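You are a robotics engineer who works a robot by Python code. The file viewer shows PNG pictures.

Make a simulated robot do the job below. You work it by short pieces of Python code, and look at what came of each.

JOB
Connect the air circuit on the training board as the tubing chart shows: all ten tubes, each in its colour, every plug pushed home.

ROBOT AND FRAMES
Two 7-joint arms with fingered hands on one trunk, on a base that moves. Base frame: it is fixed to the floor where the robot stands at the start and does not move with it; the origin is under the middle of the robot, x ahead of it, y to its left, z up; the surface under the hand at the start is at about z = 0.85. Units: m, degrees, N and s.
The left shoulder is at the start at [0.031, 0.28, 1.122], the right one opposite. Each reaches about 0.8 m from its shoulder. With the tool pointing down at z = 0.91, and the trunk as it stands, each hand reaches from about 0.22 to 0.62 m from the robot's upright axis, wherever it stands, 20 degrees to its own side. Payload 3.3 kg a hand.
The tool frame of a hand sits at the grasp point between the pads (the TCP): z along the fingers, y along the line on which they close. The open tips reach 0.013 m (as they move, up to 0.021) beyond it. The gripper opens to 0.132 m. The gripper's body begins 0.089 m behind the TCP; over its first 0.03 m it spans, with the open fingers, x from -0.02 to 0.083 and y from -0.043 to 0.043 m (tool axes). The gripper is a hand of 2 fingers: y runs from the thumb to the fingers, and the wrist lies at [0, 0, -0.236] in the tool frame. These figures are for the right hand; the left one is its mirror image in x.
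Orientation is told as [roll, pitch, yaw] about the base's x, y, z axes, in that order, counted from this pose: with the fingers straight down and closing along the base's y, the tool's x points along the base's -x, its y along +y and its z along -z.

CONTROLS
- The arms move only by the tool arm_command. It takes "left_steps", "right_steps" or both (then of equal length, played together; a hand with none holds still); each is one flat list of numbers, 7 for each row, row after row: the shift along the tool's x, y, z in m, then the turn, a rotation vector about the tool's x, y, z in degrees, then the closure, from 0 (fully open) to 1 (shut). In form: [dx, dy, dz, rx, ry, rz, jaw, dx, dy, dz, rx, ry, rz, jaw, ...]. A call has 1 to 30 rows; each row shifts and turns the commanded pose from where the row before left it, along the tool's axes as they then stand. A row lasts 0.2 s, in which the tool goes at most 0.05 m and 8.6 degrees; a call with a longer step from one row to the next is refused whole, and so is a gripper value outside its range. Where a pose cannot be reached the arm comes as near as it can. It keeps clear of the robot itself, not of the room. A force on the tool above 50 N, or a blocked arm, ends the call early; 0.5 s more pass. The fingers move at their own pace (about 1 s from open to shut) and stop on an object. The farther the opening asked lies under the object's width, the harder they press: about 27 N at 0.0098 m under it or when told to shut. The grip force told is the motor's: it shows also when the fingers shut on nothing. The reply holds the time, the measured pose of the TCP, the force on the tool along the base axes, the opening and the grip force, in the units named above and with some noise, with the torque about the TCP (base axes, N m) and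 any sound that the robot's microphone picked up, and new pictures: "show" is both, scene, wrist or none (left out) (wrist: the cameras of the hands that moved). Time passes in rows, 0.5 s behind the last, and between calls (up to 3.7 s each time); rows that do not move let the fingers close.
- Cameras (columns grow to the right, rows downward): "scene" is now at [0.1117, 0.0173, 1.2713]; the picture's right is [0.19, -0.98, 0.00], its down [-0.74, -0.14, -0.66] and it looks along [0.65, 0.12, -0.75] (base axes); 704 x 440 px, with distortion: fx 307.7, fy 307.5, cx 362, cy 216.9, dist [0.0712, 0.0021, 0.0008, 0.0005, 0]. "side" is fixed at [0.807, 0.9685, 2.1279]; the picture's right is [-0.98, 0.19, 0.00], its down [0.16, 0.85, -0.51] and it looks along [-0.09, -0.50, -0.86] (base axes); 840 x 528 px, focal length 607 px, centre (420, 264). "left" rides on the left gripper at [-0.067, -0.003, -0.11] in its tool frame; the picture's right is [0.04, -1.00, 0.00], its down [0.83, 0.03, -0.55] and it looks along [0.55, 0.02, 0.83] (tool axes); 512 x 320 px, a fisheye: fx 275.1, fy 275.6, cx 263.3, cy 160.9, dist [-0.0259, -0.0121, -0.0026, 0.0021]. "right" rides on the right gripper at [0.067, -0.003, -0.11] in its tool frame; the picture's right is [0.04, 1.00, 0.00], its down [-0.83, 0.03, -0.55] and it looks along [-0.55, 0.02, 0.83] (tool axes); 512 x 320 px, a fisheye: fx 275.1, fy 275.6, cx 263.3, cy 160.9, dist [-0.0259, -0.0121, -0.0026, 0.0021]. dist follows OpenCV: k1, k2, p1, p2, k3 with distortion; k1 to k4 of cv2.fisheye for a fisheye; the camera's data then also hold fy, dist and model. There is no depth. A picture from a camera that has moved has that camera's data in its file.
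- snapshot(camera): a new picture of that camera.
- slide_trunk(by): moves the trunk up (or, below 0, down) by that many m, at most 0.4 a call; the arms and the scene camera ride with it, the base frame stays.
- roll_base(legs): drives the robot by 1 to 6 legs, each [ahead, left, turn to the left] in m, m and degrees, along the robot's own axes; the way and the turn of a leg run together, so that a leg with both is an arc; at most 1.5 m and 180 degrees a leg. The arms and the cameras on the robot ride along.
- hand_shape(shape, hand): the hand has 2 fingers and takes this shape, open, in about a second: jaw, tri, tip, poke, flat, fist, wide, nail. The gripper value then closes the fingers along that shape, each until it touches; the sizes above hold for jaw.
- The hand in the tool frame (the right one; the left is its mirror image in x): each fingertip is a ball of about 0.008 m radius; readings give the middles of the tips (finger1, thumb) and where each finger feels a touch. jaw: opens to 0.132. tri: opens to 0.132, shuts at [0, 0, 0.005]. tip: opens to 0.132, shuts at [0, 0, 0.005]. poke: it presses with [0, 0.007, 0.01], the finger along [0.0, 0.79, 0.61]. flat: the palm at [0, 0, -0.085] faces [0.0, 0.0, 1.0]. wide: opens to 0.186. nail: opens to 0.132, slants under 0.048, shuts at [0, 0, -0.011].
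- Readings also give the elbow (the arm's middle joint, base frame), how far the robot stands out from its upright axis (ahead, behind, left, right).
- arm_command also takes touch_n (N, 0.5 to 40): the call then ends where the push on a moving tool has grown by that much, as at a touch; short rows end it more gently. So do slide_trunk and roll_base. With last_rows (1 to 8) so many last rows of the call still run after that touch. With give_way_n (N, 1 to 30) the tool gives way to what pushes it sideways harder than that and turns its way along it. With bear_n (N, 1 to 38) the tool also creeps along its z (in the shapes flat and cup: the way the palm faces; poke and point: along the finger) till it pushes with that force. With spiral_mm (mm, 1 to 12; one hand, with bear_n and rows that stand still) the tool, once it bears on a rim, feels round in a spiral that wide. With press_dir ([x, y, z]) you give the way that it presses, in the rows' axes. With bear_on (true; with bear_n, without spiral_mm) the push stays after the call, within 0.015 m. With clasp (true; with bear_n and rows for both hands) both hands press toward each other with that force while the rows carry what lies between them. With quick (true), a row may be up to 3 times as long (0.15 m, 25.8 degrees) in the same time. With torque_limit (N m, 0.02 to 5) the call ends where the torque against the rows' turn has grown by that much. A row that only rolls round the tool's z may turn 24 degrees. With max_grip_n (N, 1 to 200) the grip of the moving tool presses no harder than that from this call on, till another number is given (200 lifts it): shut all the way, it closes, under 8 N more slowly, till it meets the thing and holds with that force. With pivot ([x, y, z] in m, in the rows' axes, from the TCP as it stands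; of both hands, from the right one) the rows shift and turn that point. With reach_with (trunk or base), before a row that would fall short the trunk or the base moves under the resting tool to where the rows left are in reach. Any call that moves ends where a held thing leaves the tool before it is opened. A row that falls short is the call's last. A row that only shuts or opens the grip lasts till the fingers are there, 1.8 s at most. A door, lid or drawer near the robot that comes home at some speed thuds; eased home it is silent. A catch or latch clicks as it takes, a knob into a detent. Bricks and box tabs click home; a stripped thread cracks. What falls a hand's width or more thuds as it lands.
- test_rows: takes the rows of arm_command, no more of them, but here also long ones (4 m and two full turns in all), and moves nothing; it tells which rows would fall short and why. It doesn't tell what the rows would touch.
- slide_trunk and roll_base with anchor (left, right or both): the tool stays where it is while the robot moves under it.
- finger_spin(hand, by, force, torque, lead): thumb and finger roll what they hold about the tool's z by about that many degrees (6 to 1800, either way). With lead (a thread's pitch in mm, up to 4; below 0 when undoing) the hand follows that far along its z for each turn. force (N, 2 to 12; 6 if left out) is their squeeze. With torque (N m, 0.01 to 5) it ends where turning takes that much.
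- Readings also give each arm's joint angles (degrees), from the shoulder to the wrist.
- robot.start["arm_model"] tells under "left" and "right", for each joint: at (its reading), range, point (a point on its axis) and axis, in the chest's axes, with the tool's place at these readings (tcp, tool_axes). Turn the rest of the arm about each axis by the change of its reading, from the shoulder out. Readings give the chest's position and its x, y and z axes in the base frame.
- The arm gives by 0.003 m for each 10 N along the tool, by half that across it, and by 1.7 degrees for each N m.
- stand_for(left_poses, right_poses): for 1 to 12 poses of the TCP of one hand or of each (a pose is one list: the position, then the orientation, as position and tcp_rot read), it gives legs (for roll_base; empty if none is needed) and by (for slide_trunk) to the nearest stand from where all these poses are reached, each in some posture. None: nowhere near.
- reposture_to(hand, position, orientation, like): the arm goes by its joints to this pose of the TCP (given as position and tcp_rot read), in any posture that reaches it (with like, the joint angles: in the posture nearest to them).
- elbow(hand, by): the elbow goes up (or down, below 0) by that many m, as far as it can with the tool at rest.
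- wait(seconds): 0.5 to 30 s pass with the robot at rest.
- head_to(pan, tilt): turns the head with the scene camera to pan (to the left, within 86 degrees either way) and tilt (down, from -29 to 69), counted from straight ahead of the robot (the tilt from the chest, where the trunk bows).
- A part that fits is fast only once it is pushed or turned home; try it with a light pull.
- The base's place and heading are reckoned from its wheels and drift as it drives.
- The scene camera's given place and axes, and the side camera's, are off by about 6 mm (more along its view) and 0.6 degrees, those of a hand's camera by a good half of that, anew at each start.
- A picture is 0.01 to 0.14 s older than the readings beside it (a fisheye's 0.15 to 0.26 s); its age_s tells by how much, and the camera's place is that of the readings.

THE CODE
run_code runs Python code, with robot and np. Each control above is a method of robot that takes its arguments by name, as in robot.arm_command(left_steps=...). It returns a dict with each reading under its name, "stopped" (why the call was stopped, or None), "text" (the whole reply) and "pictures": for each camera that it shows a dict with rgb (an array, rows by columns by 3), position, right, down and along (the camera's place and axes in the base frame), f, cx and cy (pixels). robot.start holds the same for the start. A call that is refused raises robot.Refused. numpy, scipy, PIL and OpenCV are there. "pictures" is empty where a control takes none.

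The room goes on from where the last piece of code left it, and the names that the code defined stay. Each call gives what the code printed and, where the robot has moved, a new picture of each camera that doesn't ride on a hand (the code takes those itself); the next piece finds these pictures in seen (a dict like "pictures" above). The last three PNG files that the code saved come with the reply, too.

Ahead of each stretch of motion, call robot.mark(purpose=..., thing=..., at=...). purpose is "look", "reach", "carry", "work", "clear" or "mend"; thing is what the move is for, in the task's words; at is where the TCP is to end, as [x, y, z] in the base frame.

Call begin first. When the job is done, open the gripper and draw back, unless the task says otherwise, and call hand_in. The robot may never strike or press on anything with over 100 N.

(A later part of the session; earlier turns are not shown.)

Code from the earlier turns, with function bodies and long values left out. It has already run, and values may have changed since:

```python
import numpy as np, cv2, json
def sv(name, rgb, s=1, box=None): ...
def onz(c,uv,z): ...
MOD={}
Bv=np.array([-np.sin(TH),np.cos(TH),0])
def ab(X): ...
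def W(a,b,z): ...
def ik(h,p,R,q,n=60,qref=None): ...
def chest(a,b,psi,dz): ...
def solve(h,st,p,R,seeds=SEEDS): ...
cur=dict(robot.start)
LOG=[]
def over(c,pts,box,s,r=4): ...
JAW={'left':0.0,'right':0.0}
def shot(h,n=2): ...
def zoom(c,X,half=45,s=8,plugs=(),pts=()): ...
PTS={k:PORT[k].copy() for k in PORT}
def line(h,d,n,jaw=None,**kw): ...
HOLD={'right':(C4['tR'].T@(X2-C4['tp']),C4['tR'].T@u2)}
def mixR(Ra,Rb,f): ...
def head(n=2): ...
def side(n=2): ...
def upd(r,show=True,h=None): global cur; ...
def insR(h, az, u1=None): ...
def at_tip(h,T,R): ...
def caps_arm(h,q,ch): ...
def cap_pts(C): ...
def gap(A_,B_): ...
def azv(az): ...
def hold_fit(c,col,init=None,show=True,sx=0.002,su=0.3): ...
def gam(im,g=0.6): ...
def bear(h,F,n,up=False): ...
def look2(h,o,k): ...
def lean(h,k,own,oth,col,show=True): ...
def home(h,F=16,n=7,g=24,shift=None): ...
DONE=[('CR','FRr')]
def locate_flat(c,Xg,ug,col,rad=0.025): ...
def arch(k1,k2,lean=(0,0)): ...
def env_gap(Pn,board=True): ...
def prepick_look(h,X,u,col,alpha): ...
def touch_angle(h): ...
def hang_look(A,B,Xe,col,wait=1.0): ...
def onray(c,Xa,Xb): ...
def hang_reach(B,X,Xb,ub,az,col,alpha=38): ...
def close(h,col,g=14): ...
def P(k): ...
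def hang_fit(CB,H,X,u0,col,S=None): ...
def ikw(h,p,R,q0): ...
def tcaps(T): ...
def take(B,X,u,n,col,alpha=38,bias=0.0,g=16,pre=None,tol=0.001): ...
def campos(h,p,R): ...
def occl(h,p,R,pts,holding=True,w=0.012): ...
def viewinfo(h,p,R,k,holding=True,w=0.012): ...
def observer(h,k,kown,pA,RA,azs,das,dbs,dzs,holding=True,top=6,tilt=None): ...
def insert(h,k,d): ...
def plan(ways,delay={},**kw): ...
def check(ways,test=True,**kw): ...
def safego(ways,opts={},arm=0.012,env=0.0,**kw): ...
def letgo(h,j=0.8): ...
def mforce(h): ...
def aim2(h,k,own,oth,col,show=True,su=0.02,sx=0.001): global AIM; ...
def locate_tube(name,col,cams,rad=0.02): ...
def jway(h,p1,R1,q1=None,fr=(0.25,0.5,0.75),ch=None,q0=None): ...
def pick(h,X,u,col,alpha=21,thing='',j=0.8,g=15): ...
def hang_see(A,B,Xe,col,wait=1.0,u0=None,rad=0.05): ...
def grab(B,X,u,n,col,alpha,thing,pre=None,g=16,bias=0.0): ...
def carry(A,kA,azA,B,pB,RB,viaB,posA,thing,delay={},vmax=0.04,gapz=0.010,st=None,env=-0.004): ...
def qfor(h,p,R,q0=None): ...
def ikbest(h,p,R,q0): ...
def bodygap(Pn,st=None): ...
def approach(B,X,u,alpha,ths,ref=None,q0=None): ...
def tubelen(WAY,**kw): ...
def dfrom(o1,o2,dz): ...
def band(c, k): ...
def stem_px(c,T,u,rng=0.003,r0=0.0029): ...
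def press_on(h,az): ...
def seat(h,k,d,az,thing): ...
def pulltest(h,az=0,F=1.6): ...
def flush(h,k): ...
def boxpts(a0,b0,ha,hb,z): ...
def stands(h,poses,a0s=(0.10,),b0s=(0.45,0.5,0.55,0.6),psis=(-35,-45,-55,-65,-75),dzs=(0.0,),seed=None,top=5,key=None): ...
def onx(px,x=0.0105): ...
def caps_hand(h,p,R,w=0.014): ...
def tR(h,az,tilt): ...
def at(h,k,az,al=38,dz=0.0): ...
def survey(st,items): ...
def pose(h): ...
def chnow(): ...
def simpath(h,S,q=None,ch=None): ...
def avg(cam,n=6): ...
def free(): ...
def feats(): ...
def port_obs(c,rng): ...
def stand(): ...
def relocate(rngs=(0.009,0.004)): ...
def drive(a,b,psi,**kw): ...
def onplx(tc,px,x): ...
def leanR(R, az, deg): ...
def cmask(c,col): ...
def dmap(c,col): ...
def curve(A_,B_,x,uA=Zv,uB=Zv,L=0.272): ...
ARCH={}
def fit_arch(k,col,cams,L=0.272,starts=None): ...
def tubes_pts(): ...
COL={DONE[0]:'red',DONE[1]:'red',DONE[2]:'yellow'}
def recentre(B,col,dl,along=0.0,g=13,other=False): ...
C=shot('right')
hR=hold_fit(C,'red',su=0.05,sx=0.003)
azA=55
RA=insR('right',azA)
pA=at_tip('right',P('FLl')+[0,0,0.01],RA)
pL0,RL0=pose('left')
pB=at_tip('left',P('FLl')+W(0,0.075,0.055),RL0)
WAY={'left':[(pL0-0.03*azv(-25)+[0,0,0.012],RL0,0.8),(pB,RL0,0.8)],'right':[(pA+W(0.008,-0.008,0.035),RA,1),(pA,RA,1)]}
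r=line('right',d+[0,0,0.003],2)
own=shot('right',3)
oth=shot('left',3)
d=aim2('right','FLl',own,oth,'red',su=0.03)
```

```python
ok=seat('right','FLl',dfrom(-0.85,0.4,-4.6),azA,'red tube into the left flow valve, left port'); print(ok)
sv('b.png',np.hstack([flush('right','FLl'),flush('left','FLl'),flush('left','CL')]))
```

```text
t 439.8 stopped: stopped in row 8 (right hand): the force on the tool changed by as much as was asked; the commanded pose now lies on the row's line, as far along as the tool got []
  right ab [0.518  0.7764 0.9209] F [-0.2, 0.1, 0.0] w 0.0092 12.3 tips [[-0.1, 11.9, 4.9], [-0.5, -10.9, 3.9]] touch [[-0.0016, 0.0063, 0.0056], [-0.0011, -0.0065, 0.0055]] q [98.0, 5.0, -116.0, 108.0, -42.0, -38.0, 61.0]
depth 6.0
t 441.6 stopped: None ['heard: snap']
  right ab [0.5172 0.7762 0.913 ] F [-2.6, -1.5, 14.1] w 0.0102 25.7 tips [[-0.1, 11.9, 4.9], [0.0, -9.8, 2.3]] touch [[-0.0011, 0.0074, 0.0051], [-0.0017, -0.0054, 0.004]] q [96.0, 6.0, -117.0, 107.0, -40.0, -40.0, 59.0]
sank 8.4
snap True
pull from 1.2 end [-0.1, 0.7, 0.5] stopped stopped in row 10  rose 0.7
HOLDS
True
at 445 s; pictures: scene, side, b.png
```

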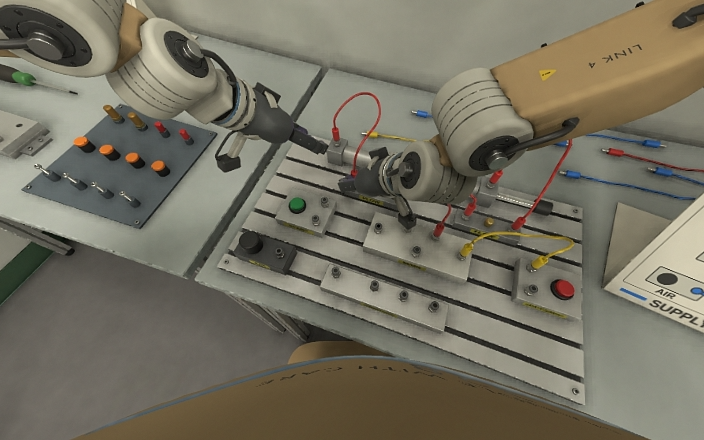

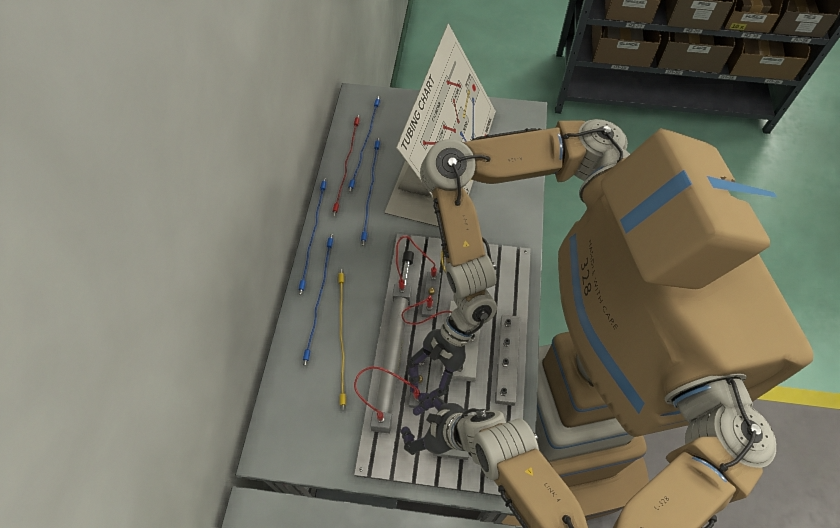

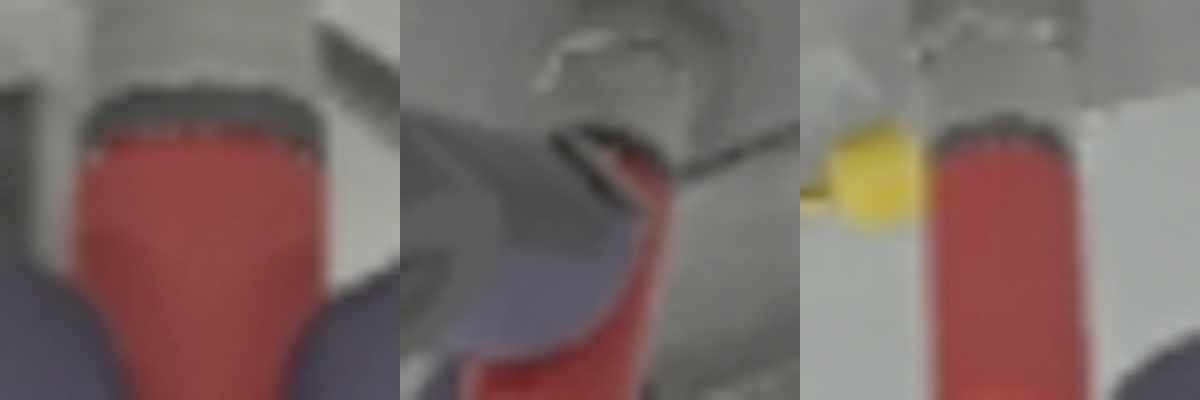

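```python
DONE.append(('CL','FLl')); COL[DONE[-1]]='red'
last=None
for L_ in LOG:
    v=L_.get('robot x, y, heading')
    if v and (last is None or np.abs(np.array(v)-last).max()>0.02+0*1 and (abs(v[2]-last[2])>2 or np.abs(np.array(v[:2])-last[:2]).max()>0.02)):
        print(L_['time'],ab(np.array([v[0],v[1],0]))[:2].round(3),round(v[2]+18,1),L_.get('stands out'),L_.get('chest position')); last=np.array(v)
S_=side(4); st=stand(); print(st)
pts=[W(st[0],st[1],0)+r_*azv(az)+[0,0,0.85] for r_ in(0.15,) for az in range(0,360,15)]
sv('a.png',gam(over(S_,pts,(480,200,840,528),4),0.7))
```

```text
2.9 [-0.001  0.   ] 18.1 [0.52, 0.28, 0.429, 0.341] [0.0063, 0.0015, 1.3215]
6.8 [0.095 0.536] 0.2 [0.52, 0.306, 0.43, 0.341] [0.2637, 0.4794, 1.3216]
375.3 [0.11  0.623] 19.3 [0.419, 0.309, 0.491, 0.507] [0.3019, 0.5548, 1.3261]
(np.float64(0.11123719359018294), np.float64(0.6199487730904909), np.float64(19.505771595757807))
at 445 s; pictures: a.png
```

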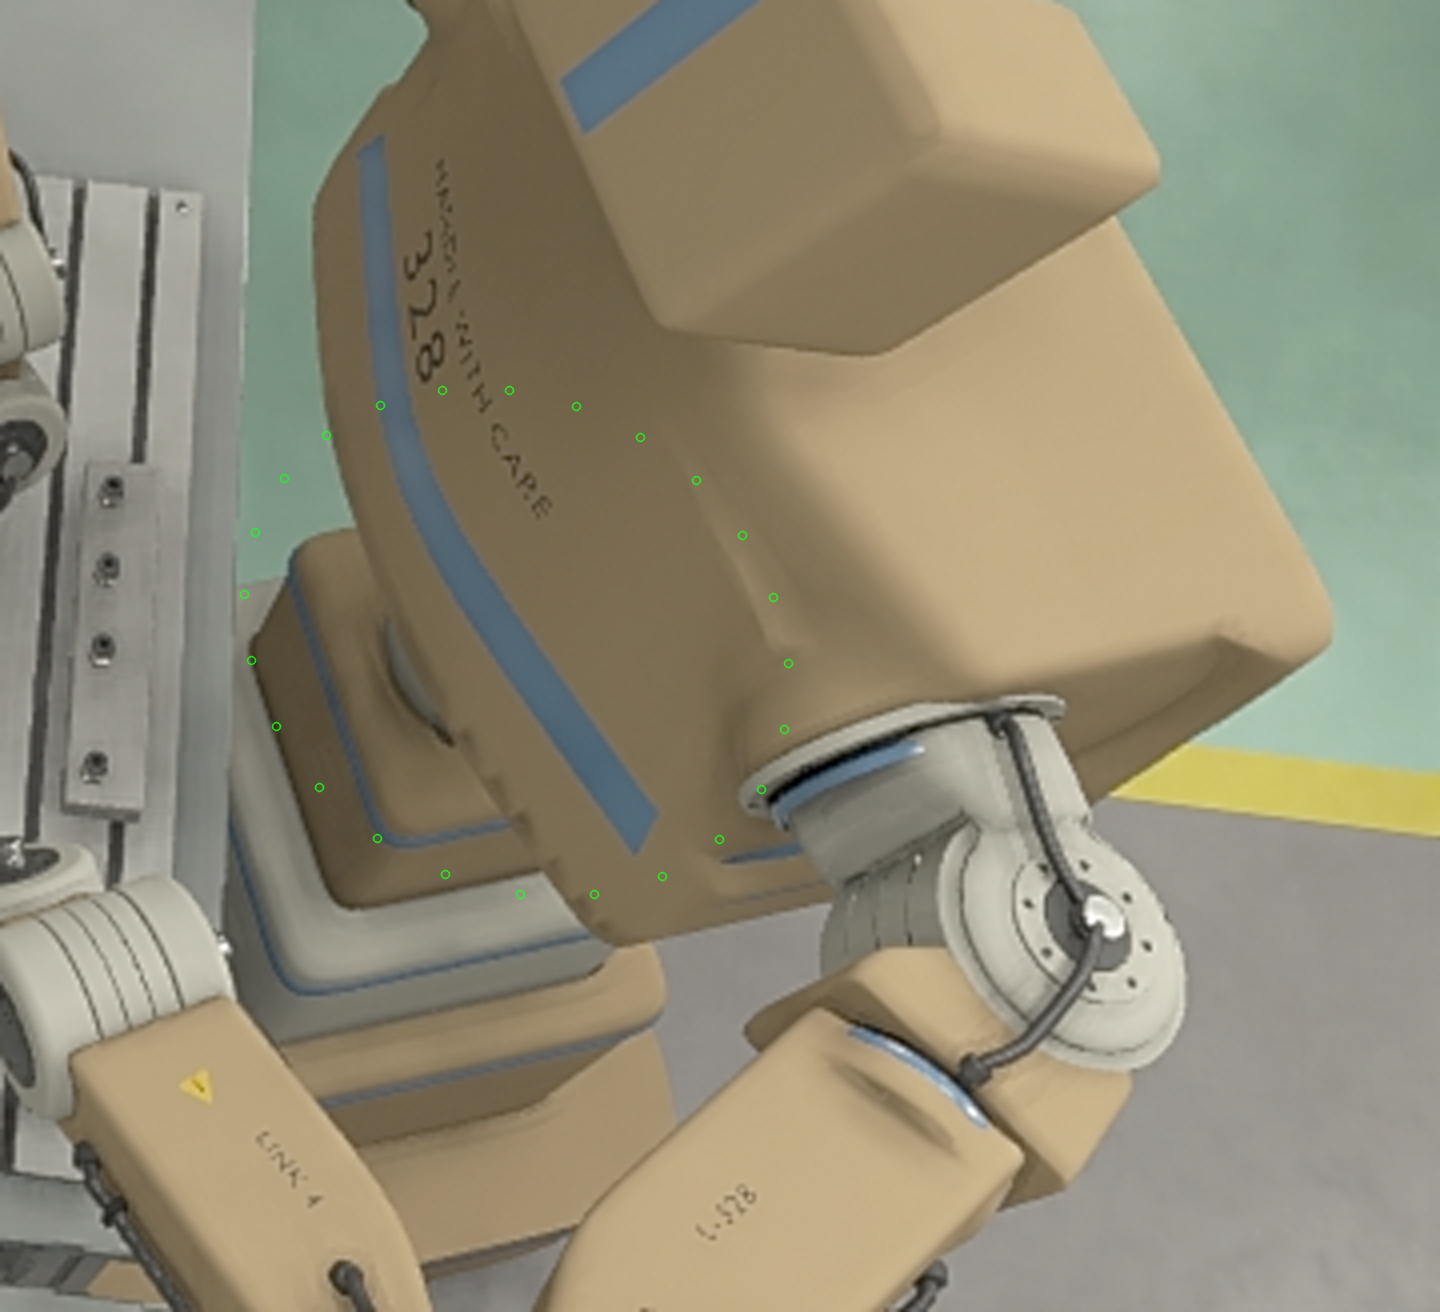

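```python
print(MOD['right']['lo'],MOD['right']['hi'],MOD['left']['lo'],MOD['left']['hi'])
def nailpose(h,X,az): return (np.r_[X[:2],0.848],tR(h,az,0))
def survey2(st,items,seeds=None):
    c=chest(*st); print('stand',st)
    for nm,h,(p,R) in items:
        sg=1 if h=='left' else 1
        sd=seeds or [np.array([95,30,-115,70,-60,10,x]) for x in(-130,-45,45,130)]
        s=solve(h,st,p,R,seeds=sd); sh=c[0]+c[1]@MOD[h]['pt'][1]; d=np.linalg.norm(p-0.236*R[:,2]-sh)
        if not s: print('  ',nm,'NO',round(d,3)); continue
        g=env_gap(cap_pts(caps_arm(h,s[0][1],c))); gh=env_gap(cap_pts(caps_hand(h,p,R,0.02)))
        print('  ',nm,'d',round(d,3),'m',round(s[0][0]),s[0][1].round().astype(int).tolist(),'arm',{k:round(g[k],2) for k in('chart','tubes')},'hand',{k:round(gh[k],3) for k in('chart','tubes','wall')})
for st in [(.11,.62,45,.1),(.11,.55,45,.1),(.11,.55,55,.1),(.11,.5,50,.1)]:
    survey2(st,[('R4l cam+b','right',nailpose('right',PTS['R4l'],-90)),('R4l cam-b','right',nailpose('right',PTS['R4l'],90))])
for st in [(.11,.62,35,.1),(.11,.62,45,.1),(.11,.62,55,.1)]:
    survey2(st,[('Y2r','right',nailpose('right',PTS['Y2r'],102)),('B1r','right',nailpose('right',PTS['B1r'],92)),('B3l','right',nailpose('right',PTS['B3l'],90))])
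for st in [(.11,.25,-50,.1),(.11,.3,-55,.1),(.11,.35,-60,.1)]:
    survey2(st,[(k,'left',nailpose('left',PTS[k],-90)) for k in('R4l','B3l','B4l','B2l')])
```

```text
[ -66.  -23. -147.    2.  -84. -115. -172.] [170. 147. 147. 144.  84. 115. 172.] [ -66.  -23. -147.    2.  -84. -115. -172.] [170. 147. 147. 144.  84. 115. 172.]
stand (0.11, 0.62, 45, 0.1)
   R4l cam+b d 0.501 m 10 [82, 75, -100, 41, -74, 13, 103] arm {'chart': 0.03, 'tubes': 0.17} hand {'chart': 0.124, 'tubes': 0.219, 'wall': 0.033}
   R4l cam-b d 0.501 m 11 [85, 75, -105, 42, -73, 15, -75] arm {'chart': 0.03, 'tubes': 0.17} hand {'chart': 0.124, 'tubes': 0.223, 'wall': 0.033}
stand (0.11, 0.55, 45, 0.1)
   R4l cam+b d 0.487 m 9 [85, 72, -99, 52, -75, 8, 116] arm {'chart': 0.03, 'tubes': 0.2} hand {'chart': 0.124, 'tubes': 0.219, 'wall': 0.033}
   R4l cam-b d 0.487 m 11 [88, 72, -105, 53, -73, 10, -62] arm {'chart': 0.03, 'tubes': 0.21} hand {'chart': 0.124, 'tubes': 0.223, 'wall': 0.033}
stand (0.11, 0.55, 55, 0.1)
   R4l cam+b d 0.469 m 14 [64, 92, -84, 66, -70, 10, 120] arm {'chart': 0.04, 'tubes': 0.2} hand {'chart': 0.124, 'tubes': 0.219, 'wall': 0.033}
   R4l cam-b d 0.469 m 14 [63, 92, -83, 66, -70, 10, -60] arm {'chart': 0.04, 'tubes': 0.2} hand {'chart': 0.124, 'tubes': 0.223, 'wall': 0.033}
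stand (0.11, 0.5, 50, 0.1)
   R4l cam+b d 0.47 m 9 [82, 78, -95, 62, -75, 5, 125] arm {'chart': 0.04, 'tubes': 0.22} hand {'chart': 0.124, 'tubes': 0.219, 'wall': 0.033}
   R4l cam-b d 0.47 m 10 [86, 78, -101, 63, -74, 7, -54] arm {'chart': 0.04, 'tubes': 0.22} hand {'chart': 0.124, 'tubes': 0.223, 'wall': 0.033}
stand (0.11, 0.62, 35, 0.1)
   Y2r d 0.474 m 13 [93, 45, -111, 62, -71, 10, -48] arm {'chart': 0.08, 'tubes': 0.09} hand {'chart': 0.187, 'tubes': 0.09, 'wall': 0.088}
   B1r d 0.509 m 12 [90, 45, -115, 36, -72, 20, -62] arm {'chart': 0.07, 'tubes': 0.13} hand {'chart': 0.15, 'tubes': 0.16, 'wall': 0.039}
   B3l d 0.434 m 11 [92, 69, -106, 81, -73, 2, -43] arm {'chart': 0.02, 'tubes': 0.11} hand {'chart': 0.07, 'tubes': 0.108, 'wall': 0.119}
stand (0.11, 0.62, 45, 0.1)
   Y2r d 0.436 m 11 [92, 66, -107, 80, -73, 3, -43] arm {'chart': 0.06, 'tubes': 0.09} hand {'chart': 0.187, 'tubes': 0.09, 'wall': 0.088}
   B1r d 0.477 m 11 [89, 70, -105, 59, -73, 8, -57] arm {'chart': 0.05, 'tubes': 0.15} hand {'chart': 0.15, 'tubes': 0.16, 'wall': 0.039}
   B3l d 0.405 m 11 [79, 89, -93, 92, -73, -1, -42] arm {'chart': 0.02, 'tubes': 0.11} hand {'chart': 0.07, 'tubes': 0.108, 'wall': 0.119}
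stand (0.11, 0.62, 55, 0.1)
   Y2r d 0.406 m 10 [82, 86, -95, 91, -74, -1, -42] arm {'chart': 0.06, 'tubes': 0.09} hand {'chart': 0.187, 'tubes': 0.09, 'wall': 0.088}
   B1r d 0.456 m 13 [67, 91, -84, 71, -71, 7, -55] arm {'chart': 0.05, 'tubes': 0.16} hand {'chart': 0.15, 'tubes': 0.16, 'wall': 0.039}
   B3l d 0.389 m 28 [52, 107, -83, 101, -56, 5, -39] arm {'chart': 0.05, 'tubes': 0.11} hand {'chart': 0.07, 'tubes': 0.108, 'wall': 0.119}
stand (0.11, 0.25, -50, 0.1)
   R4l d 0.48 m 12 [91, 59, -109, 58, -72, 10, -39] arm {'chart': 0.07, 'tubes': 0.13} hand {'chart': 0.124, 'tubes': 0.219, 'wall': 0.033}
   B3l d 0.389 m 10 [84, 84, -97, 97, -74, -3, -27] arm {'chart': 0.06, 'tubes': 0.1} hand {'chart': 0.07, 'tubes': 0.108, 'wall': 0.119}
   B4l d 0.48 m 12 [92, 48, -111, 59, -72, 10, -28] arm {'chart': 0.04, 'tubes': 0.15} hand {'chart': 0.11, 'tubes': 0.246, 'wall': 0.058}
   B2l d 0.519 m 15 [85, 70, -119, 26, -69, 31, -77] arm {'chart': 0.14, 'tubes': 0.1} hand {'chart': 0.263, 'tubes': 0.175, 'wall': -0.001}
stand (0.11, 0.3, -55, 0.1)
   R4l d 0.475 m 12 [91, 61, -108, 61, -72, 9, -34] arm {'chart': 0.08, 'tubes': 0.12} hand {'chart': 0.124, 'tubes': 0.219, 'wall': 0.033}
   B3l d 0.38 m 10 [83, 85, -96, 100, -74, -4, -20] arm {'chart': 0.06, 'tubes': 0.11} hand {'chart': 0.07, 'tubes': 0.108, 'wall': 0.119}
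   B4l d 0.48 m 12 [92, 49, -110, 58, -72, 10, -24] arm {'chart': 0.05, 'tubes': 0.14} hand {'chart': 0.11, 'tubes': 0.246, 'wall': 0.058}
   B2l d 0.5 m 11 [80, 82, -100, 43, -73, 15, -71] arm {'chart': 0.18, 'tubes': 0.11} hand {'chart': 0.263, 'tubes': 0.175, 'wall': -0.001}
stand (0.11, 0.35, -60, 0.1)
   R4l d 0.473 m 11 [91, 63, -107, 62, -73, 8, -30] arm {'chart': 0.09, 'tubes': 0.12} hand {'chart': 0.124, 'tubes': 0.219, 'wall': 0.033}
   B3l d 0.374 m 10 [82, 86, -95, 102, -74, -4, -14] arm {'chart': 0.06, 'tubes': 0.11} hand {'chart': 0.07, 'tubes': 0.108, 'wall': 0.119}
   B4l d 0.484 m 12 [92, 49, -110, 56, -72, 11, -22] arm {'chart': 0.05, 'tubes': 0.14} hand {'chart': 0.11, 'tubes': 0.246, 'wall': 0.058}
   B2l d 0.485 m 13 [74, 89, -93, 56, -71, 12, -61] arm {'chart': 0.21, 'tubes': 0.13} hand {'chart': 0.263, 'tubes': 0.175, 'wall': -0.001}
at 445 s; pictures: none, as the robot has not moved
```

```python
items=[('R FLr az%d'%az,'right',at('right','FLr',az)) for az in(10,20,30)]+[('L VA az%d'%az,'left',at('left','VA',az)) for az in(-35,-50,-65)]
items+=[('R top','right',(W(.44,.66,1.27),tR('right',10,10))),('L top','left',(W(.45,.77,1.235),tR('left',-55,12))),('R low','right',(W(.50,.70,1.025),tR('right',30,55))),('L low','left',(W(.50,.68,1.02),tR('left',-60,38)))]
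for st in [(.11,.62,10,.1),(.09,.62,0,.1),(.06,.62,5,.1)]: survey(st,items)
# finger clearance at the two ports
def clr(h,k,az,extra=(),j=0.8):
    p,R=at(h,k,az); PH=cap_pts(caps_hand(h,p,R,0.008+0.066*(1-j))); out={}
    for kk in [x for d_ in DONE for x in d_]+list(extra):
        Q=np.c_[np.linspace(P(kk),P(kk)+[0,0,0.05],8),[0.0065]*5+[0.003]*3]; g=gap(PH,Q)
        if g<0.025: out[kk]=round(float(g),3)
    v=viewinfo(h,p+[0,0,0.013],R,k); return out
for az in(0,10,20,30,45): print('R FLr',az,clr('right','FLr',az))
for az in(-20,-35,-50,-65,-80): print('L VA',az,clr('left','VA',az,['FLr']))
```

```text
stand (0.11, 0.62, 10, 0.1)
   R FLr az10 d 0.397 m 2 [103, -21, -115, 94, -78, -27, 118] body 0.084 {'chart': 0.27, 'tubes': 0.13}
   R FLr az20 d 0.38 m 9 [101, -14, -113, 100, -74, -33, 106] body 0.086 {'chart': 0.24, 'tubes': 0.12}
   R FLr az30 d 0.368 m 15 [98, -5, -109, 105, -69, -38, 90] body 0.092 {'chart': 0.2, 'tubes': 0.11}
   L VA az-35 d 0.317 m 22 [93, 6, -104, 121, -62, -42, 63] body 0.058 {'chart': 0.44, 'tubes': 0.16}
   L VA az-50 d 0.325 m 25 [82, 17, -93, 119, -57, -34, 29] body 0.088 {'chart': 0.45, 'tubes': 0.14}
   L VA az-65 d 0.345 m 30 [79, 22, -88, 114, -54, -21, 6] body 0.123 {'chart': 0.46, 'tubes': 0.11}
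   R top d 0.463 m 2 [168, -15, -123, 71, -62, 76, 87] body 0.118 {'chart': 0.38, 'tubes': 0.34}
   L top d 0.419 m 15 [154, 10, -111, 87, -69, 58, 18] body 0.152 {'chart': 0.6, 'tubes': 0.39}
   R low d 0.298 m 3 [127, -20, -115, 126, -75, -39, 131] body 0.023 {'chart': 0.34, 'tubes': 0.19}
   L low d 0.348 m 31 [101, 23, -91, 113, -53, -6, 21] body 0.149 {'chart': 0.49, 'tubes': 0.15}
stand (0.09, 0.62, 0, 0.1)
   R FLr az10 d 0.441 m 0 [91, -23, -103, 76, -77, -36, 89] body 0.098 {'chart': 0.26, 'tubes': 0.13}
   R FLr az20 d 0.426 m 8 [89, -15, -99, 84, -73, -40, 76] body 0.105 {'chart': 0.23, 'tubes': 0.12}
   R FLr az30 d 0.417 m 15 [85, -8, -94, 89, -67, -42, 58] body 0.115 {'chart': 0.19, 'tubes': 0.11}
   L VA az-35 d 0.294 m 17 [97, 11, -109, 127, -64, -44, 75] body 0.06 {'chart': 0.44, 'tubes': 0.16}
   L VA az-50 d 0.3 m 18 [84, 26, -94, 126, -58, -38, 37] body 0.085 {'chart': 0.45, 'tubes': 0.14}
   L VA az-65 d 0.319 m 23 [78, 32, -87, 121, -54, -25, 11] body 0.117 {'chart': 0.46, 'tubes': 0.11}
   R top d 0.504 m 0 [167, -23, -132, 61, -31, 83, 100] body 0.131 {'chart': 0.44, 'tubes': 0.39}
   L top d 0.397 m 11 [156, 20, -113, 95, -73, 55, 23] body 0.152 {'chart': 0.6, 'tubes': 0.39}
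   R low d 0.344 m 10 [113, -13, -106, 113, -70, -44, 97] body 0.05 {'chart': 0.28, 'tubes': 0.19}
   L low d 0.32 m 24 [101, 34, -89, 120, -57, -9, 26] body 0.142 {'chart': 0.49, 'tubes': 0.15}
stand (0.06, 0.62, 5, 0.1)
   R FLr az10 d 0.441 m 6 [92, -17, -104, 76, -76, -35, 89] body 0.132 {'chart': 0.26, 'tubes': 0.13}
   R FLr az20 d 0.427 m 13 [90, -10, -101, 84, -71, -39, 76] body 0.136 {'chart': 0.23, 'tubes': 0.12}
   R FLr az30 d 0.418 m 20 [87, -2, -97, 89, -64, -39, 59] body 0.145 {'chart': 0.2, 'tubes': 0.11}
   L VA az-35 d 0.337 m 24 [90, 13, -100, 115, -60, -40, 53] body 0.099 {'chart': 0.44, 'tubes': 0.16}
   L VA az-50 d 0.347 m 31 [83, 22, -93, 113, -53, -30, 24] body 0.127 {'chart': 0.45, 'tubes': 0.14}
   L VA az-65 d 0.368 m 35 [82, 25, -91, 108, -49, -16, 3] body 0.161 {'chart': 0.46, 'tubes': 0.11}
   R top d 0.505 m 1 [164, -22, -138, 59, -39, 83, 93] body 0.155 {'chart': 0.44, 'tubes': 0.4}
   L top d 0.44 m 15 [153, 9, -120, 79, -69, 60, 13] body 0.193 {'chart': 0.6, 'tubes': 0.39}
   R low d 0.344 m 15 [112, -7, -107, 112, -69, -45, 95] body 0.077 {'chart': 0.28, 'tubes': 0.19}
   L low d 0.373 m 31 [101, 26, -91, 106, -53, -3, 16] body 0.186 {'chart': 0.49, 'tubes': 0.15}
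R FLr 0 {}
R FLr 10 {}
R FLr 20 {}
R FLr 30 {}
R FLr 45 {'VB': 0.006}
L VA -20 {'VB': 0.01}
L VA -35 {'VB': 0.014}
L VA -50 {'VB': 0.019}
L VA -65 {'VB': 0.024, 'FLr': 0.017}
L VA -80 {'FLr': 0.008}
at 445 s; pictures: none, as the robot has not moved
```

```python
def margins(st,items):
    c=chest(*st); o=[]
    for nm,h,(p,R) in items:
        s=solve(h,st,p,R,seeds=[np.array([100,15,-105,100,-55,-20,60.])]); d=np.linalg.norm(p-0.236*R[:,2]-c[0]-c[1]@MOD[h]['pt'][1])
        o.append('%s %s/%.2f/%.2f'%(nm,round(s[0][0]) if s else 'NO',d,bodygap(cap_pts(caps_hand(h,p,R)),c)))
    print(st,' | '.join(o))
items=[('RFLr','right',at('right','FLr',28)),('LVA','left',at('left','VA',-50)),('Rtop','right',(W(.45,.62,1.27),tR('right',30,20))),('Ltop','left',(W(.46,.76,1.235),tR('left',-55,12))),('Rlow','right',(W(.51,.68,1.025),tR('right',40,55))),('Llow','left',(W(.50,.66,1.02),tR('left',-55,38))),('Lobs','left',(W(.50,.78,1.02),tR('left',-65,38))),('Robs','right',(W(.43,.58,.99),tR('right',40,38)))]
for a0,b0 in[(.11,.62),(.06,.62),(.06,.66),(.03,.64)]:
    for psi in(8,18): margins((a0,b0,psi,.1),items)
```

```text
(0.11, 0.62, 8, 0.1) RFLr 14/0.38/0.09 | LVA 22/0.32/0.08 | Rtop 8/0.41/0.10 | Ltop 15/0.42/0.16 | Rlow 14/0.28/0.05 | Llow 28/0.34/0.13 | Lobs 28/0.34/0.18 | Robs NO/0.20/-0.01
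(0.11, 0.62, 18, 0.1) RFLr 12/0.34/0.08 | LVA 31/0.36/0.10 | Rtop 5/0.38/0.09 | Ltop 18/0.46/0.17 | Rlow 3/0.24/0.03 | Llow 31/0.38/0.15 | Lobs 31/0.39/0.21 | Robs NO/0.16/-0.04
(0.06, 0.62, 8, 0.1) RFLr 18/0.41/0.14 | LVA 32/0.36/0.13 | Rtop 11/0.44/0.14 | Ltop 18/0.46/0.21 | Rlow 23/0.32/0.10 | Llow 30/0.38/0.18 | Lobs 30/0.39/0.22 | Robs 2/0.24/0.04
(0.06, 0.62, 18, 0.1) RFLr 15/0.37/0.13 | LVA 30/0.40/0.15 | Rtop 8/0.40/0.12 | Ltop 10/0.50/0.21 | Rlow 11/0.27/0.07 | Llow 28/0.43/0.19 | Lobs 31/0.44/0.25 | Robs NO/0.19/0.01
(0.06, 0.66, 8, 0.1) RFLr 19/0.38/0.14 | LVA 31/0.38/0.13 | Rtop 11/0.42/0.14 | Ltop 18/0.47/0.20 | Rlow 16/0.29/0.09 | Llow 30/0.40/0.17 | Lobs 31/0.39/0.21 | Robs NO/0.22/0.04
(0.06, 0.66, 18, 0.1) RFLr 15/0.34/0.12 | LVA 23/0.42/0.13 | Rtop 6/0.38/0.11 | Ltop 6/0.51/0.20 | Rlow 4/0.25/0.06 | Llow 21/0.44/0.18 | Lobs 32/0.44/0.24 | Robs NO/0.17/0.03
(0.03, 0.64, 8, 0.1) RFLr 21/0.41/0.17 | LVA 33/0.39/0.16 | Rtop 13/0.44/0.16 | Ltop 14/0.49/0.23 | Rlow 26/0.33/0.12 | Llow 31/0.42/0.21 | Lobs 31/0.42/0.25 | Robs 6/0.25/0.07
(0.03, 0.64, 18, 0.1) RFLr 17/0.37/0.15 | LVA 24/0.43/0.17 | Rtop 9/0.41/0.14 | Ltop 4/0.53/0.24 | Rlow 14/0.28/0.10 | Llow 21/0.46/0.22 | Lobs 31/0.47/0.28 | Robs NO/0.21/0.05
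at 445 s; pictures: none, as the robot has not moved
```

```python
pR0,RR0=pose('right'); pL0,RL0=pose('left')
pRe=W(.53,.46,1.20); RRe=tR('right',0,12)
robot.mark(purpose='clear',thing='red tube, flow valve plug',at=list(pRe))
letgo('right')
WAY={'right':[(pR0-0.035*azv(55)+[0,0,0.025],RR0,0.8),(W(.48,.66,1.08),mixR(RR0,RRe,.35),0.8),(pRe,RRe,0.8)],'left':[(W(.459,.837,1.08),tR('left',-41.5,35),0.8)]}
r=safego(WAY,vmax=0.04,env=-0.002)
if r:
    H=head(3); S_=side(3); fit_arch(('CL','FLl'),'red',[H,S_]); sv('a.png',np.hstack([over(H,list(ARCH[('CL','FLl')]),(260,60,460,260),4,2),over(S_,list(ARCH[('CL','FLl')]),(300,290,500,490),4,2)]))
```

```text
left q [111.  38. -91. 120. -59.   5.  27.] ikerr 0.0 {'chart': (0.499, 0), 'table': (0.118, 0), 'wall': (0.349, 0), 'parts': (0.074, 0), 'tubes': (0.038, 0)}
right q [ 159.   33. -119.  113.  -83.   43.   88.] ikerr 0.0 {'chart': (0.163, 1), 'table': (0.056, 0), 'wall': (0.319, 1), 'parts': (0.013, 0), 'tubes': (0.008, 0)}
arm-arm 0.056 at 0 of 14 end 0.33
   ['every row is in reach']
t 450.0 stopped: None []
  left ab [0.4587 0.8389 1.0795] F [-0.2, 0.5, -0.8] w 0.0259 0.2 tips [[0.2, 20.2, 5.6], [0.8, -21.1, 5.1]] touch None q [118.0, 37.0, -100.0, 121.0, -52.0, 6.0, 30.0]
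  right ab [0.5261 0.4596 1.1986] F [-0.4, 0.4, -0.7] w 0.0266 0.0 tips [[-0.6, 21.8, 4.8], [0.2, -22.4, 5.4]] touch None q [162.0, 33.0, -123.0, 115.0, -79.0, 44.0, 90.0]
   meas-cmd right [-1.7 -0.7  1. ] [ 0.05 -0.12  0.16]
   meas-cmd left [-1.7 -1.1 -1.1] [-0.07  0.08  0.14]
  err right [-2.4 -0.2 -1.4] 0.2
  err left [-0.2  1.2 -0.6] 0.24
('CL', 'FLl') cost 11.3 top [0.636 0.789 0.993] mid [0.619 0.769 0.99 ]
at 450 s; pictures: scene, side, a.png
```

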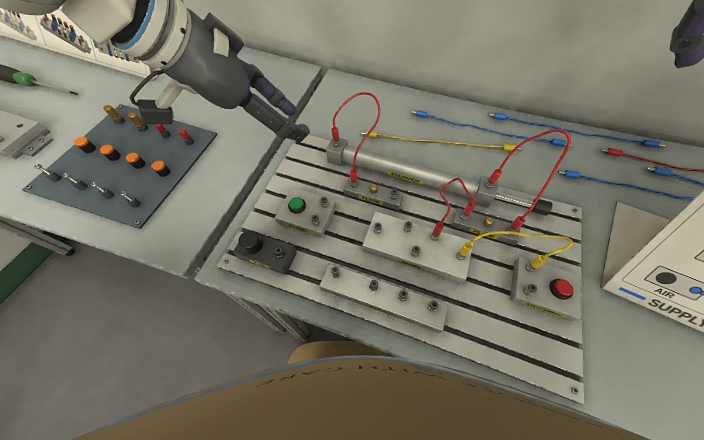

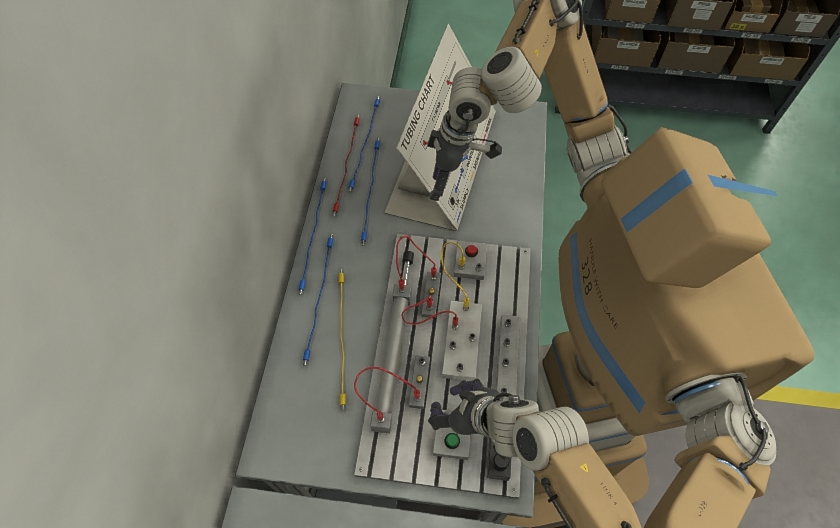

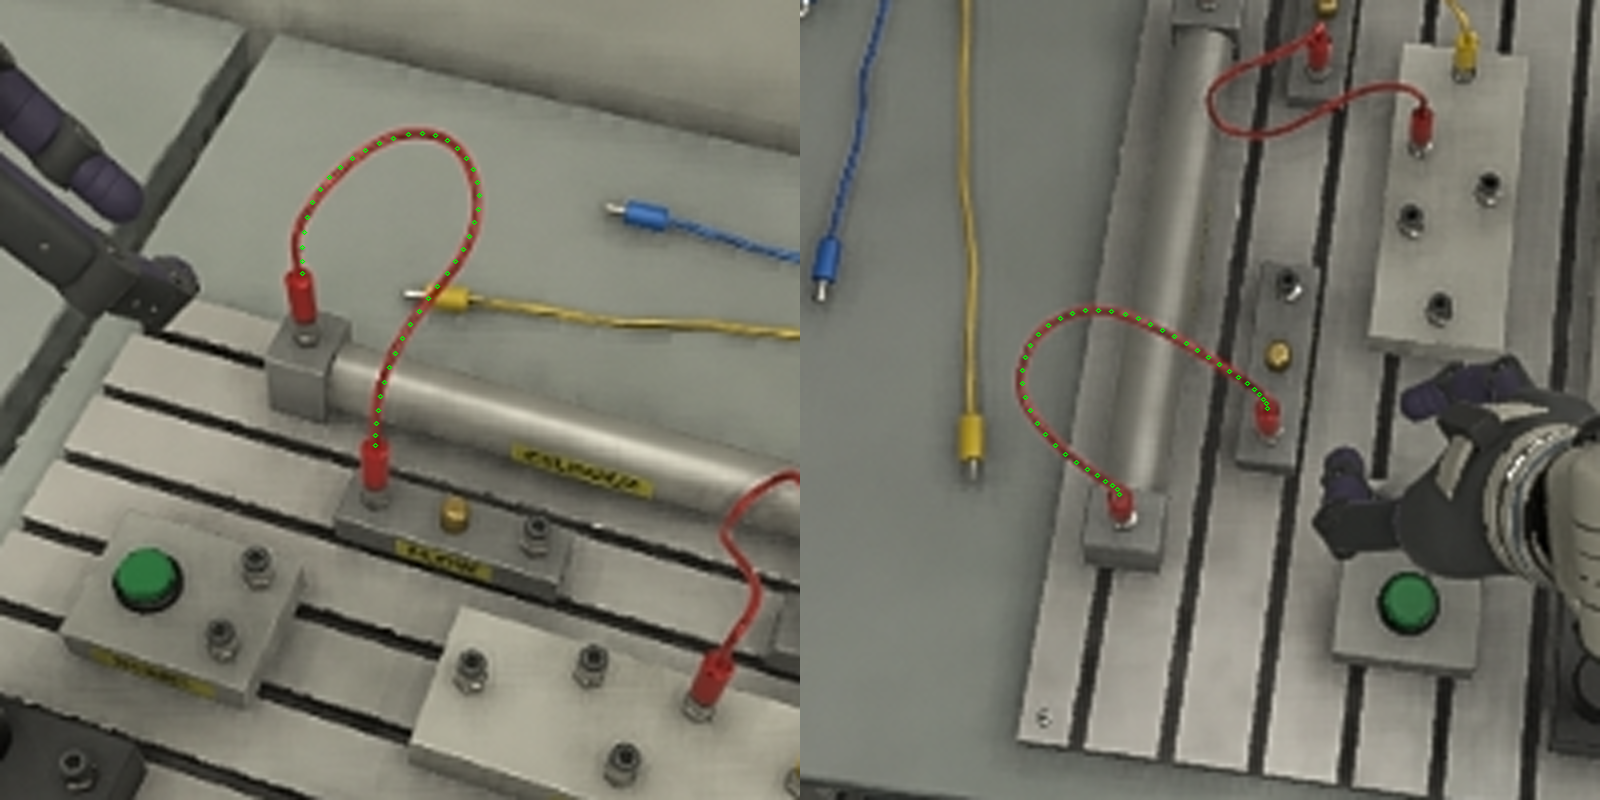

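```python
st=stand(); O=W(st[0],st[1],0); f_,l_=azv(st[2]),azv(st[2]+90)
def rob(px,z):
    X=onz(S_,(np.array(px)+.5)/4-.5+[480,200],z)[0]-O; return np.array([X@f_,X@l_]).round(3)
for nm,pp in [('top blue',[(290,570),(385,845)]),('top low',[(250,640),(345,908)]),('2nd blue',[(300,992),(620,935)]),('belly corner',[(620,945),(312,205),(400,610)]),('chest blue',[(372,145),(650,835),(420,520)])]:
    for z in(0.6,0.7,0.8,0.9,1.0,1.1,1.2): print(nm,z,[rob(p,z).tolist() for p in pp])
```

```text
top blue 0.6 [[0.031, -0.149], [0.031, 0.043]]
top blue 0.7 [[0.063, -0.113], [0.063, 0.067]]
top blue 0.8 [[0.096, -0.077], [0.095, 0.09]]
top blue 0.9 [[0.128, -0.041], [0.127, 0.114]]
top blue 1.0 [[0.16, -0.004], [0.159, 0.138]]
top blue 1.1 [[0.192, 0.032], [0.192, 0.161]]
top blue 1.2 [[0.224, 0.068], [0.224, 0.185]]
top low 0.6 [[0.073, -0.107], [0.069, 0.076]]
top low 0.7 [[0.102, -0.073], [0.098, 0.097]]
top low 0.8 [[0.132, -0.04], [0.128, 0.119]]
top low 0.9 [[0.161, -0.006], [0.158, 0.14]]
top low 1.0 [[0.191, 0.027], [0.187, 0.162]]
top low 1.1 [[0.22, 0.061], [0.217, 0.183]]
top low 1.2 [[0.249, 0.094], [0.247, 0.205]]
2nd blue 0.6 [[0.113, 0.12], [-0.095, 0.127]]
2nd blue 0.7 [[0.139, 0.138], [-0.054, 0.145]]
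2nd blue 0.8 [[0.166, 0.157], [-0.014, 0.163]]
2nd blue 0.9 [[0.193, 0.176], [0.027, 0.181]]
2nd blue 1.0 [[0.22, 0.194], [0.067, 0.2]]
2nd blue 1.1 [[0.247, 0.213], [0.108, 0.218]]
2nd blue 1.2 [[0.273, 0.232], [0.148, 0.236]]
belly corner 0.6 [[-0.092, 0.133], [-0.075, -0.422], [-0.032, -0.107]]
belly corner 0.7 [[-0.052, 0.151], [-0.035, -0.368], [0.004, -0.073]]
belly corner 0.8 [[-0.012, 0.168], [0.004, -0.314], [0.041, -0.04]]
belly corner 0.9 [[0.029, 0.186], [0.043, -0.26], [0.077, -0.006]]
belly corner 1.0 [[0.069, 0.204], [0.082, -0.205], [0.113, 0.027]]
belly corner 1.1 [[0.109, 0.222], [0.121, -0.151], [0.149, 0.061]]
belly corner 1.2 [[0.149, 0.239], [0.16, -0.097], [0.186, 0.094]]
chest blue 0.6 [[-0.135, -0.463], [-0.137, 0.071], [-0.067, -0.167]]
chest blue 0.7 [[-0.092, -0.406], [-0.094, 0.093], [-0.029, -0.129]]
chest blue 0.8 [[-0.049, -0.35], [-0.051, 0.115], [0.01, -0.092]]
chest blue 0.9 [[-0.006, -0.293], [-0.008, 0.137], [0.049, -0.054]]
chest blue 1.0 [[0.037, -0.236], [0.036, 0.158], [0.087, -0.017]]
chest blue 1.1 [[0.08, -0.179], [0.079, 0.18], [0.126, 0.021]]
chest blue 1.2 [[0.123, -0.122], [0.122, 0.202], [0.164, 0.058]]
at 450 s; pictures: none, as the robot has not moved
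```

```python
robot.mark(purpose='reach',thing='last red tube, left plug',at=list(PTS['R4l']))
r=upd(robot.hand_shape(shape='nail',hand='right'),False); JAW['right']=0.0
r=drive(.11,.56,53)
r=upd(robot.head_to(pan=-50,tilt=52),False)
print(stand())
H=head(2); sv('a.png',over(H,[P(k) for k in PTS],(0,0,704,440),2))
```

```text
leg [-0.037 -0.048 33.494]
t 453.0 stopped: None []
  left ab [0.2816 0.9334 1.0797] F [-0.4, -0.2, -0.2] w 0.0259 0.1 tips [[0.2, 20.2, 5.6], [0.8, -21.1, 5.1]] touch None q [118.0, 37.0, -100.0, 121.0, -52.0, 6.0, 29.0]
  right ab [0.5437 0.6528 1.1974] F [1.0, 0.0, -1.3] w 0.1319 0.0 tips [[0.4, 74.4, 6.0], [0.2, -74.9, 5.4]] touch None q [162.0, 33.0, -123.0, 115.0, -79.0, 44.0, 90.0]
(np.float64(0.10739683326956728), np.float64(0.553207918791135), np.float64(52.30577159575781))
at 455 s; pictures: scene, side, a.png
```

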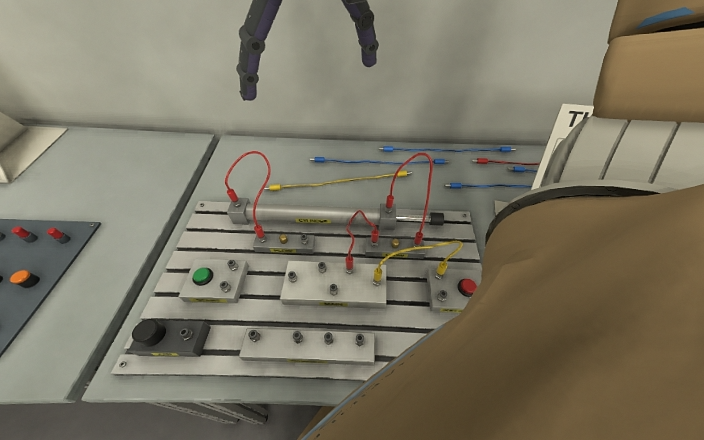

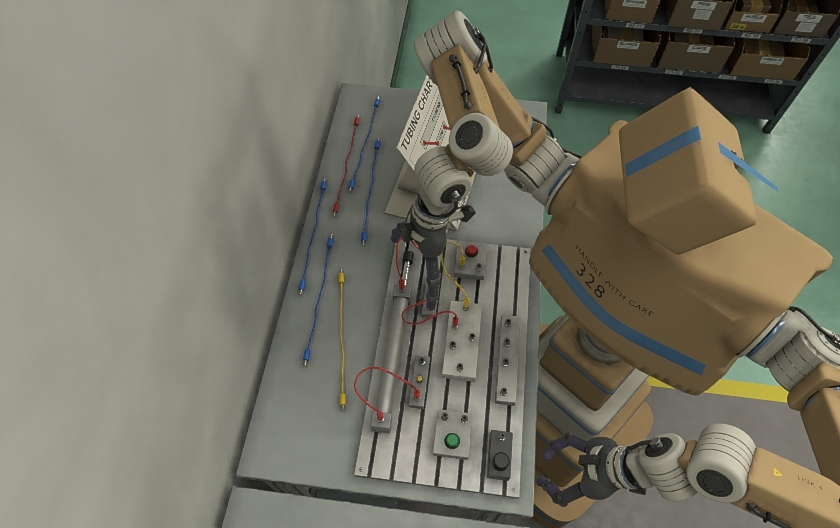

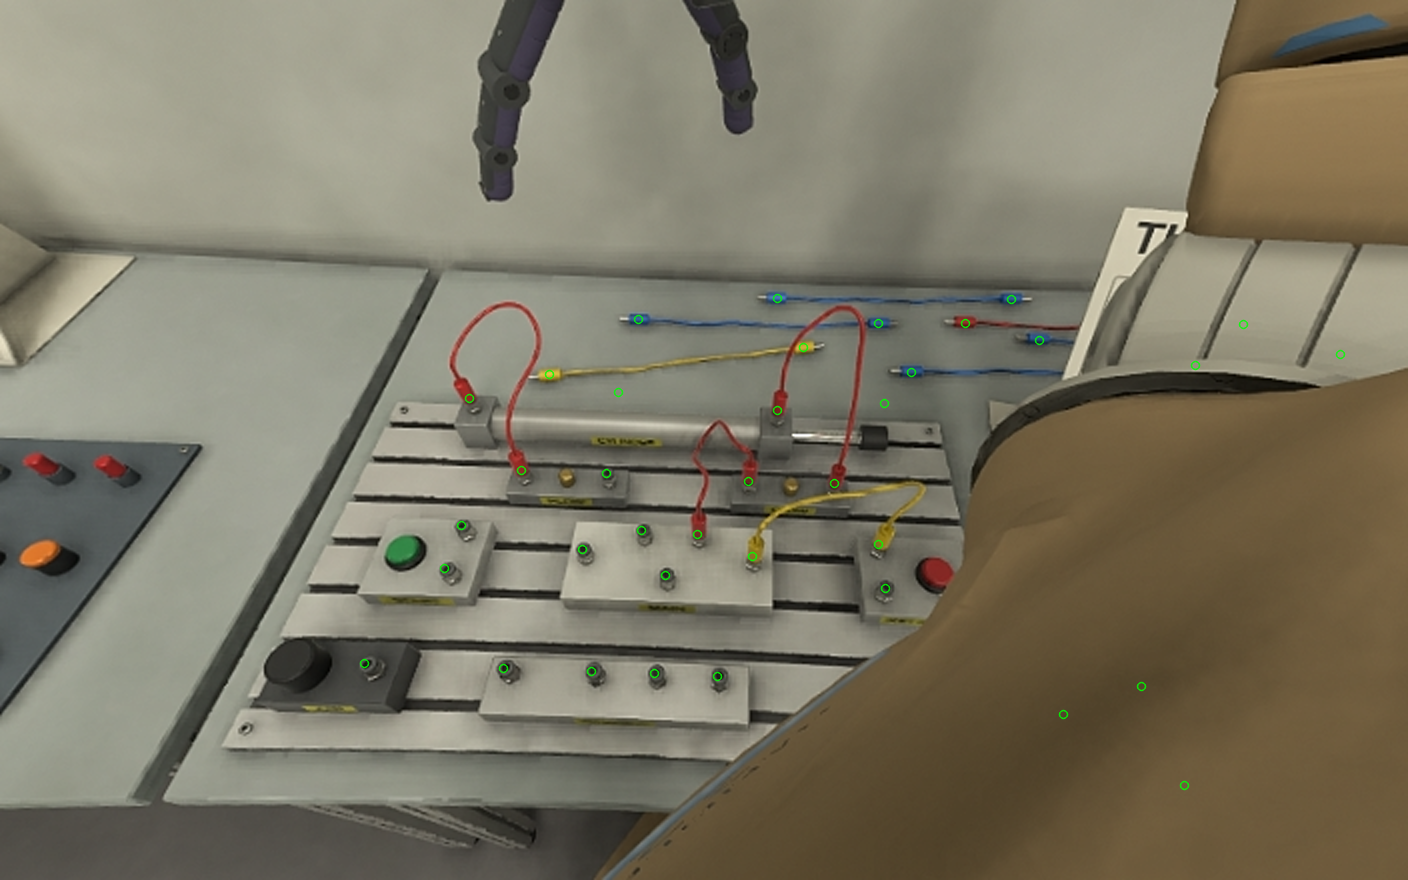

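```python
H=relocate(); S_=side(3)
Xs,us=locate_flat(S_,PTS['R4l'],Bv,'red',0.02); Xh,uh=locate_flat(H,PTS['R4l'],Bv,'red',0.02)
X=(Xs+Xh)/2; Rg=tR('right',-90,0); pR0,RR0=pose('right')
WAY={'right':[(W(.70,.47,1.13),mixR(RR0,Rg,.6),0.83),(X+W(-0.015,0.02,0.14),Rg,0.83),(X+[0,0,0.045],Rg,0.83)]}
res=check(WAY,vmax=0.04)
rows,S=plan(WAY,vmax=0.04); o=simpath('right',S['right']); print(len(o),[x[0].round().astype(int).tolist() for x in o[::3]])
```

```text
n 11 shift mm [-0.   1.4] deg -0.09 res [0.2 0.6 1.3 0.6 0.4 0.7 0.3 0.1 0.7 0.9 0.5]
n 11 shift mm [-0.   0.1] deg -0.1 res [0.5 0.6 1.7 1.8 0.4 0.9 0.3 0.2 0.8 0.5 0.4]
stand [ 0.107  0.556 52.118]
plug [0.7938 0.311  0.8562] dir [-0.005  1.     0.   ] r,L 0.0062 0.0242 n 18 rms px 0.15
plug [0.7956 0.3065 0.8562] dir [-0.007  1.    -0.   ] r,L 0.0062 0.0242 n 26 rms px 0.31
right q [ 125.   87. -134.   60.  -81.    7.  115.] ikerr 0.1827 {'chart': (0.068, 19), 'table': (0.037, 19), 'wall': (0.01, 15), 'parts': (0.146, 19), 'tubes': (0.113, 8)}
arm-arm 0.339 at 0 of 20 end 0.439
   ['right hand would fall short: row 7, 8, 9, 10, 11, 12, 13, 14, 15 (row 7: joint 1, 3, 5 at its end (1 is at the shoulder); short by 0.028 m and 8.0 degrees; another posture of the arm reaches the last pose; with reach_with the robot looks for a place from which the rows are in reach)']
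20 [[161, 34, -123, 114, -81, 43, 90], [165, 40, -134, 113, -84, 41, 98], [170, 46, -147, 113, -84, 36, 111], [170, 53, -147, 122, -84, 25, 140], [170, 49, -147, 126, -84, 30, 168], [131, 67, -147, 52, -84, 25, 115], [139, 87, -146, 61, -84, 6, 116]]
at 455 s; pictures: scene, side
```

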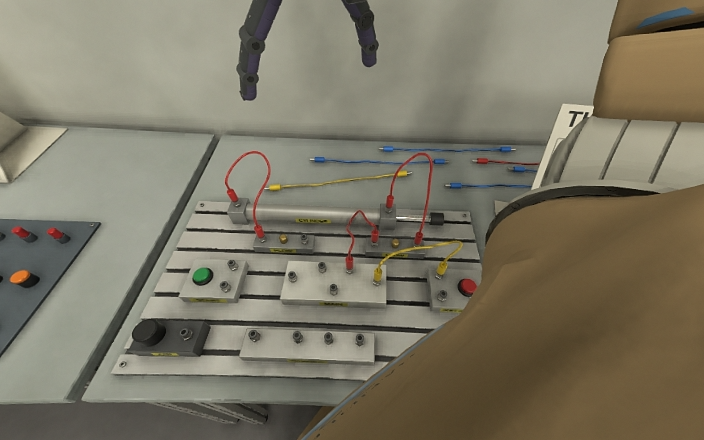

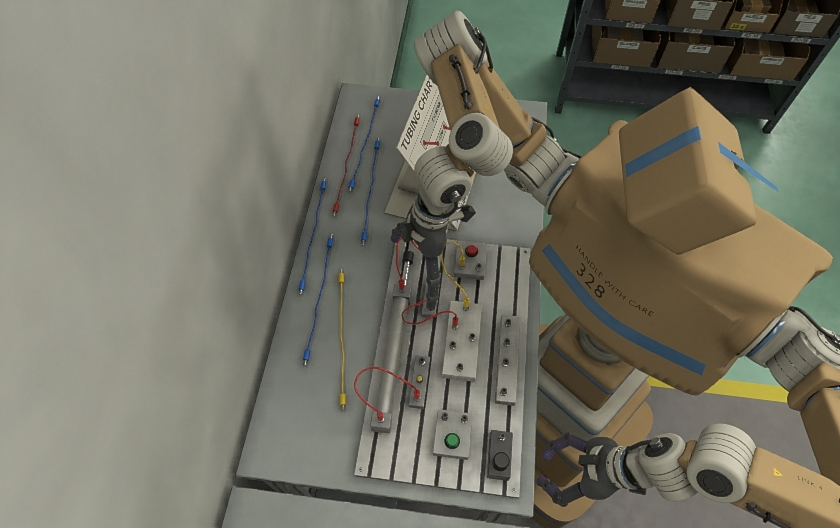

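```python
ch=chnow(); c,Rc=ch; pp=X+[0,0,0.045]
q1=ik('right',Rc.T@(pp-c),Rc.T@Rg,np.array([75,88,-95,60,-72,12,120.]))[0]; print(q1.round())
JW=jway('right',pp,Rg,q1,fr=(0.25,0.5,0.7,0.87))
for p,R in JW: print(ab(p).round(3),ab(R[:,2]).round(2))
WAY={'right':[(p,R,0.83) for p,R in JW]+[(pp,Rg,0.83)]}
res=check(WAY,vmax=0.04)
rows,S=plan(WAY,vmax=0.04); o=simpath('right',S['right']); print(len(o),[x[0].round().astype(int).tolist() for x in o[::3]])
```

```text
[ 93.  87. -99.  58. -84.   4. 113.]
[0.607 0.688 1.165] [-0.01  0.29 -0.96]
[0.704 0.657 1.088] [-0.04  0.36 -0.93]
[0.773 0.562 1.002] [-0.01  0.3  -0.95]
[0.801 0.432 0.934] [ 0.01  0.16 -0.99]
right q [ 100.   87. -107.   58.  -84.    4.  114.] ikerr 0.0 {'chart': (0.063, 20), 'table': (0.037, 20), 'wall': (0.028, 17), 'parts': (0.144, 18), 'tubes': (0.119, 10)}
arm-arm 0.332 at 0 of 21 end 0.439
   ['every row is in reach']
21 [[159, 33, -123, 112, -79, 42, 90], [150, 42, -122, 103, -77, 36, 95], [140, 53, -122, 94, -77, 30, 101], [129, 62, -120, 84, -76, 24, 106], [121, 71, -118, 76, -78, 18, 109], [113, 78, -115, 68, -80, 13, 111], [105, 85, -111, 62, -83, 6, 114]]
at 455 s; pictures: scene, side
```

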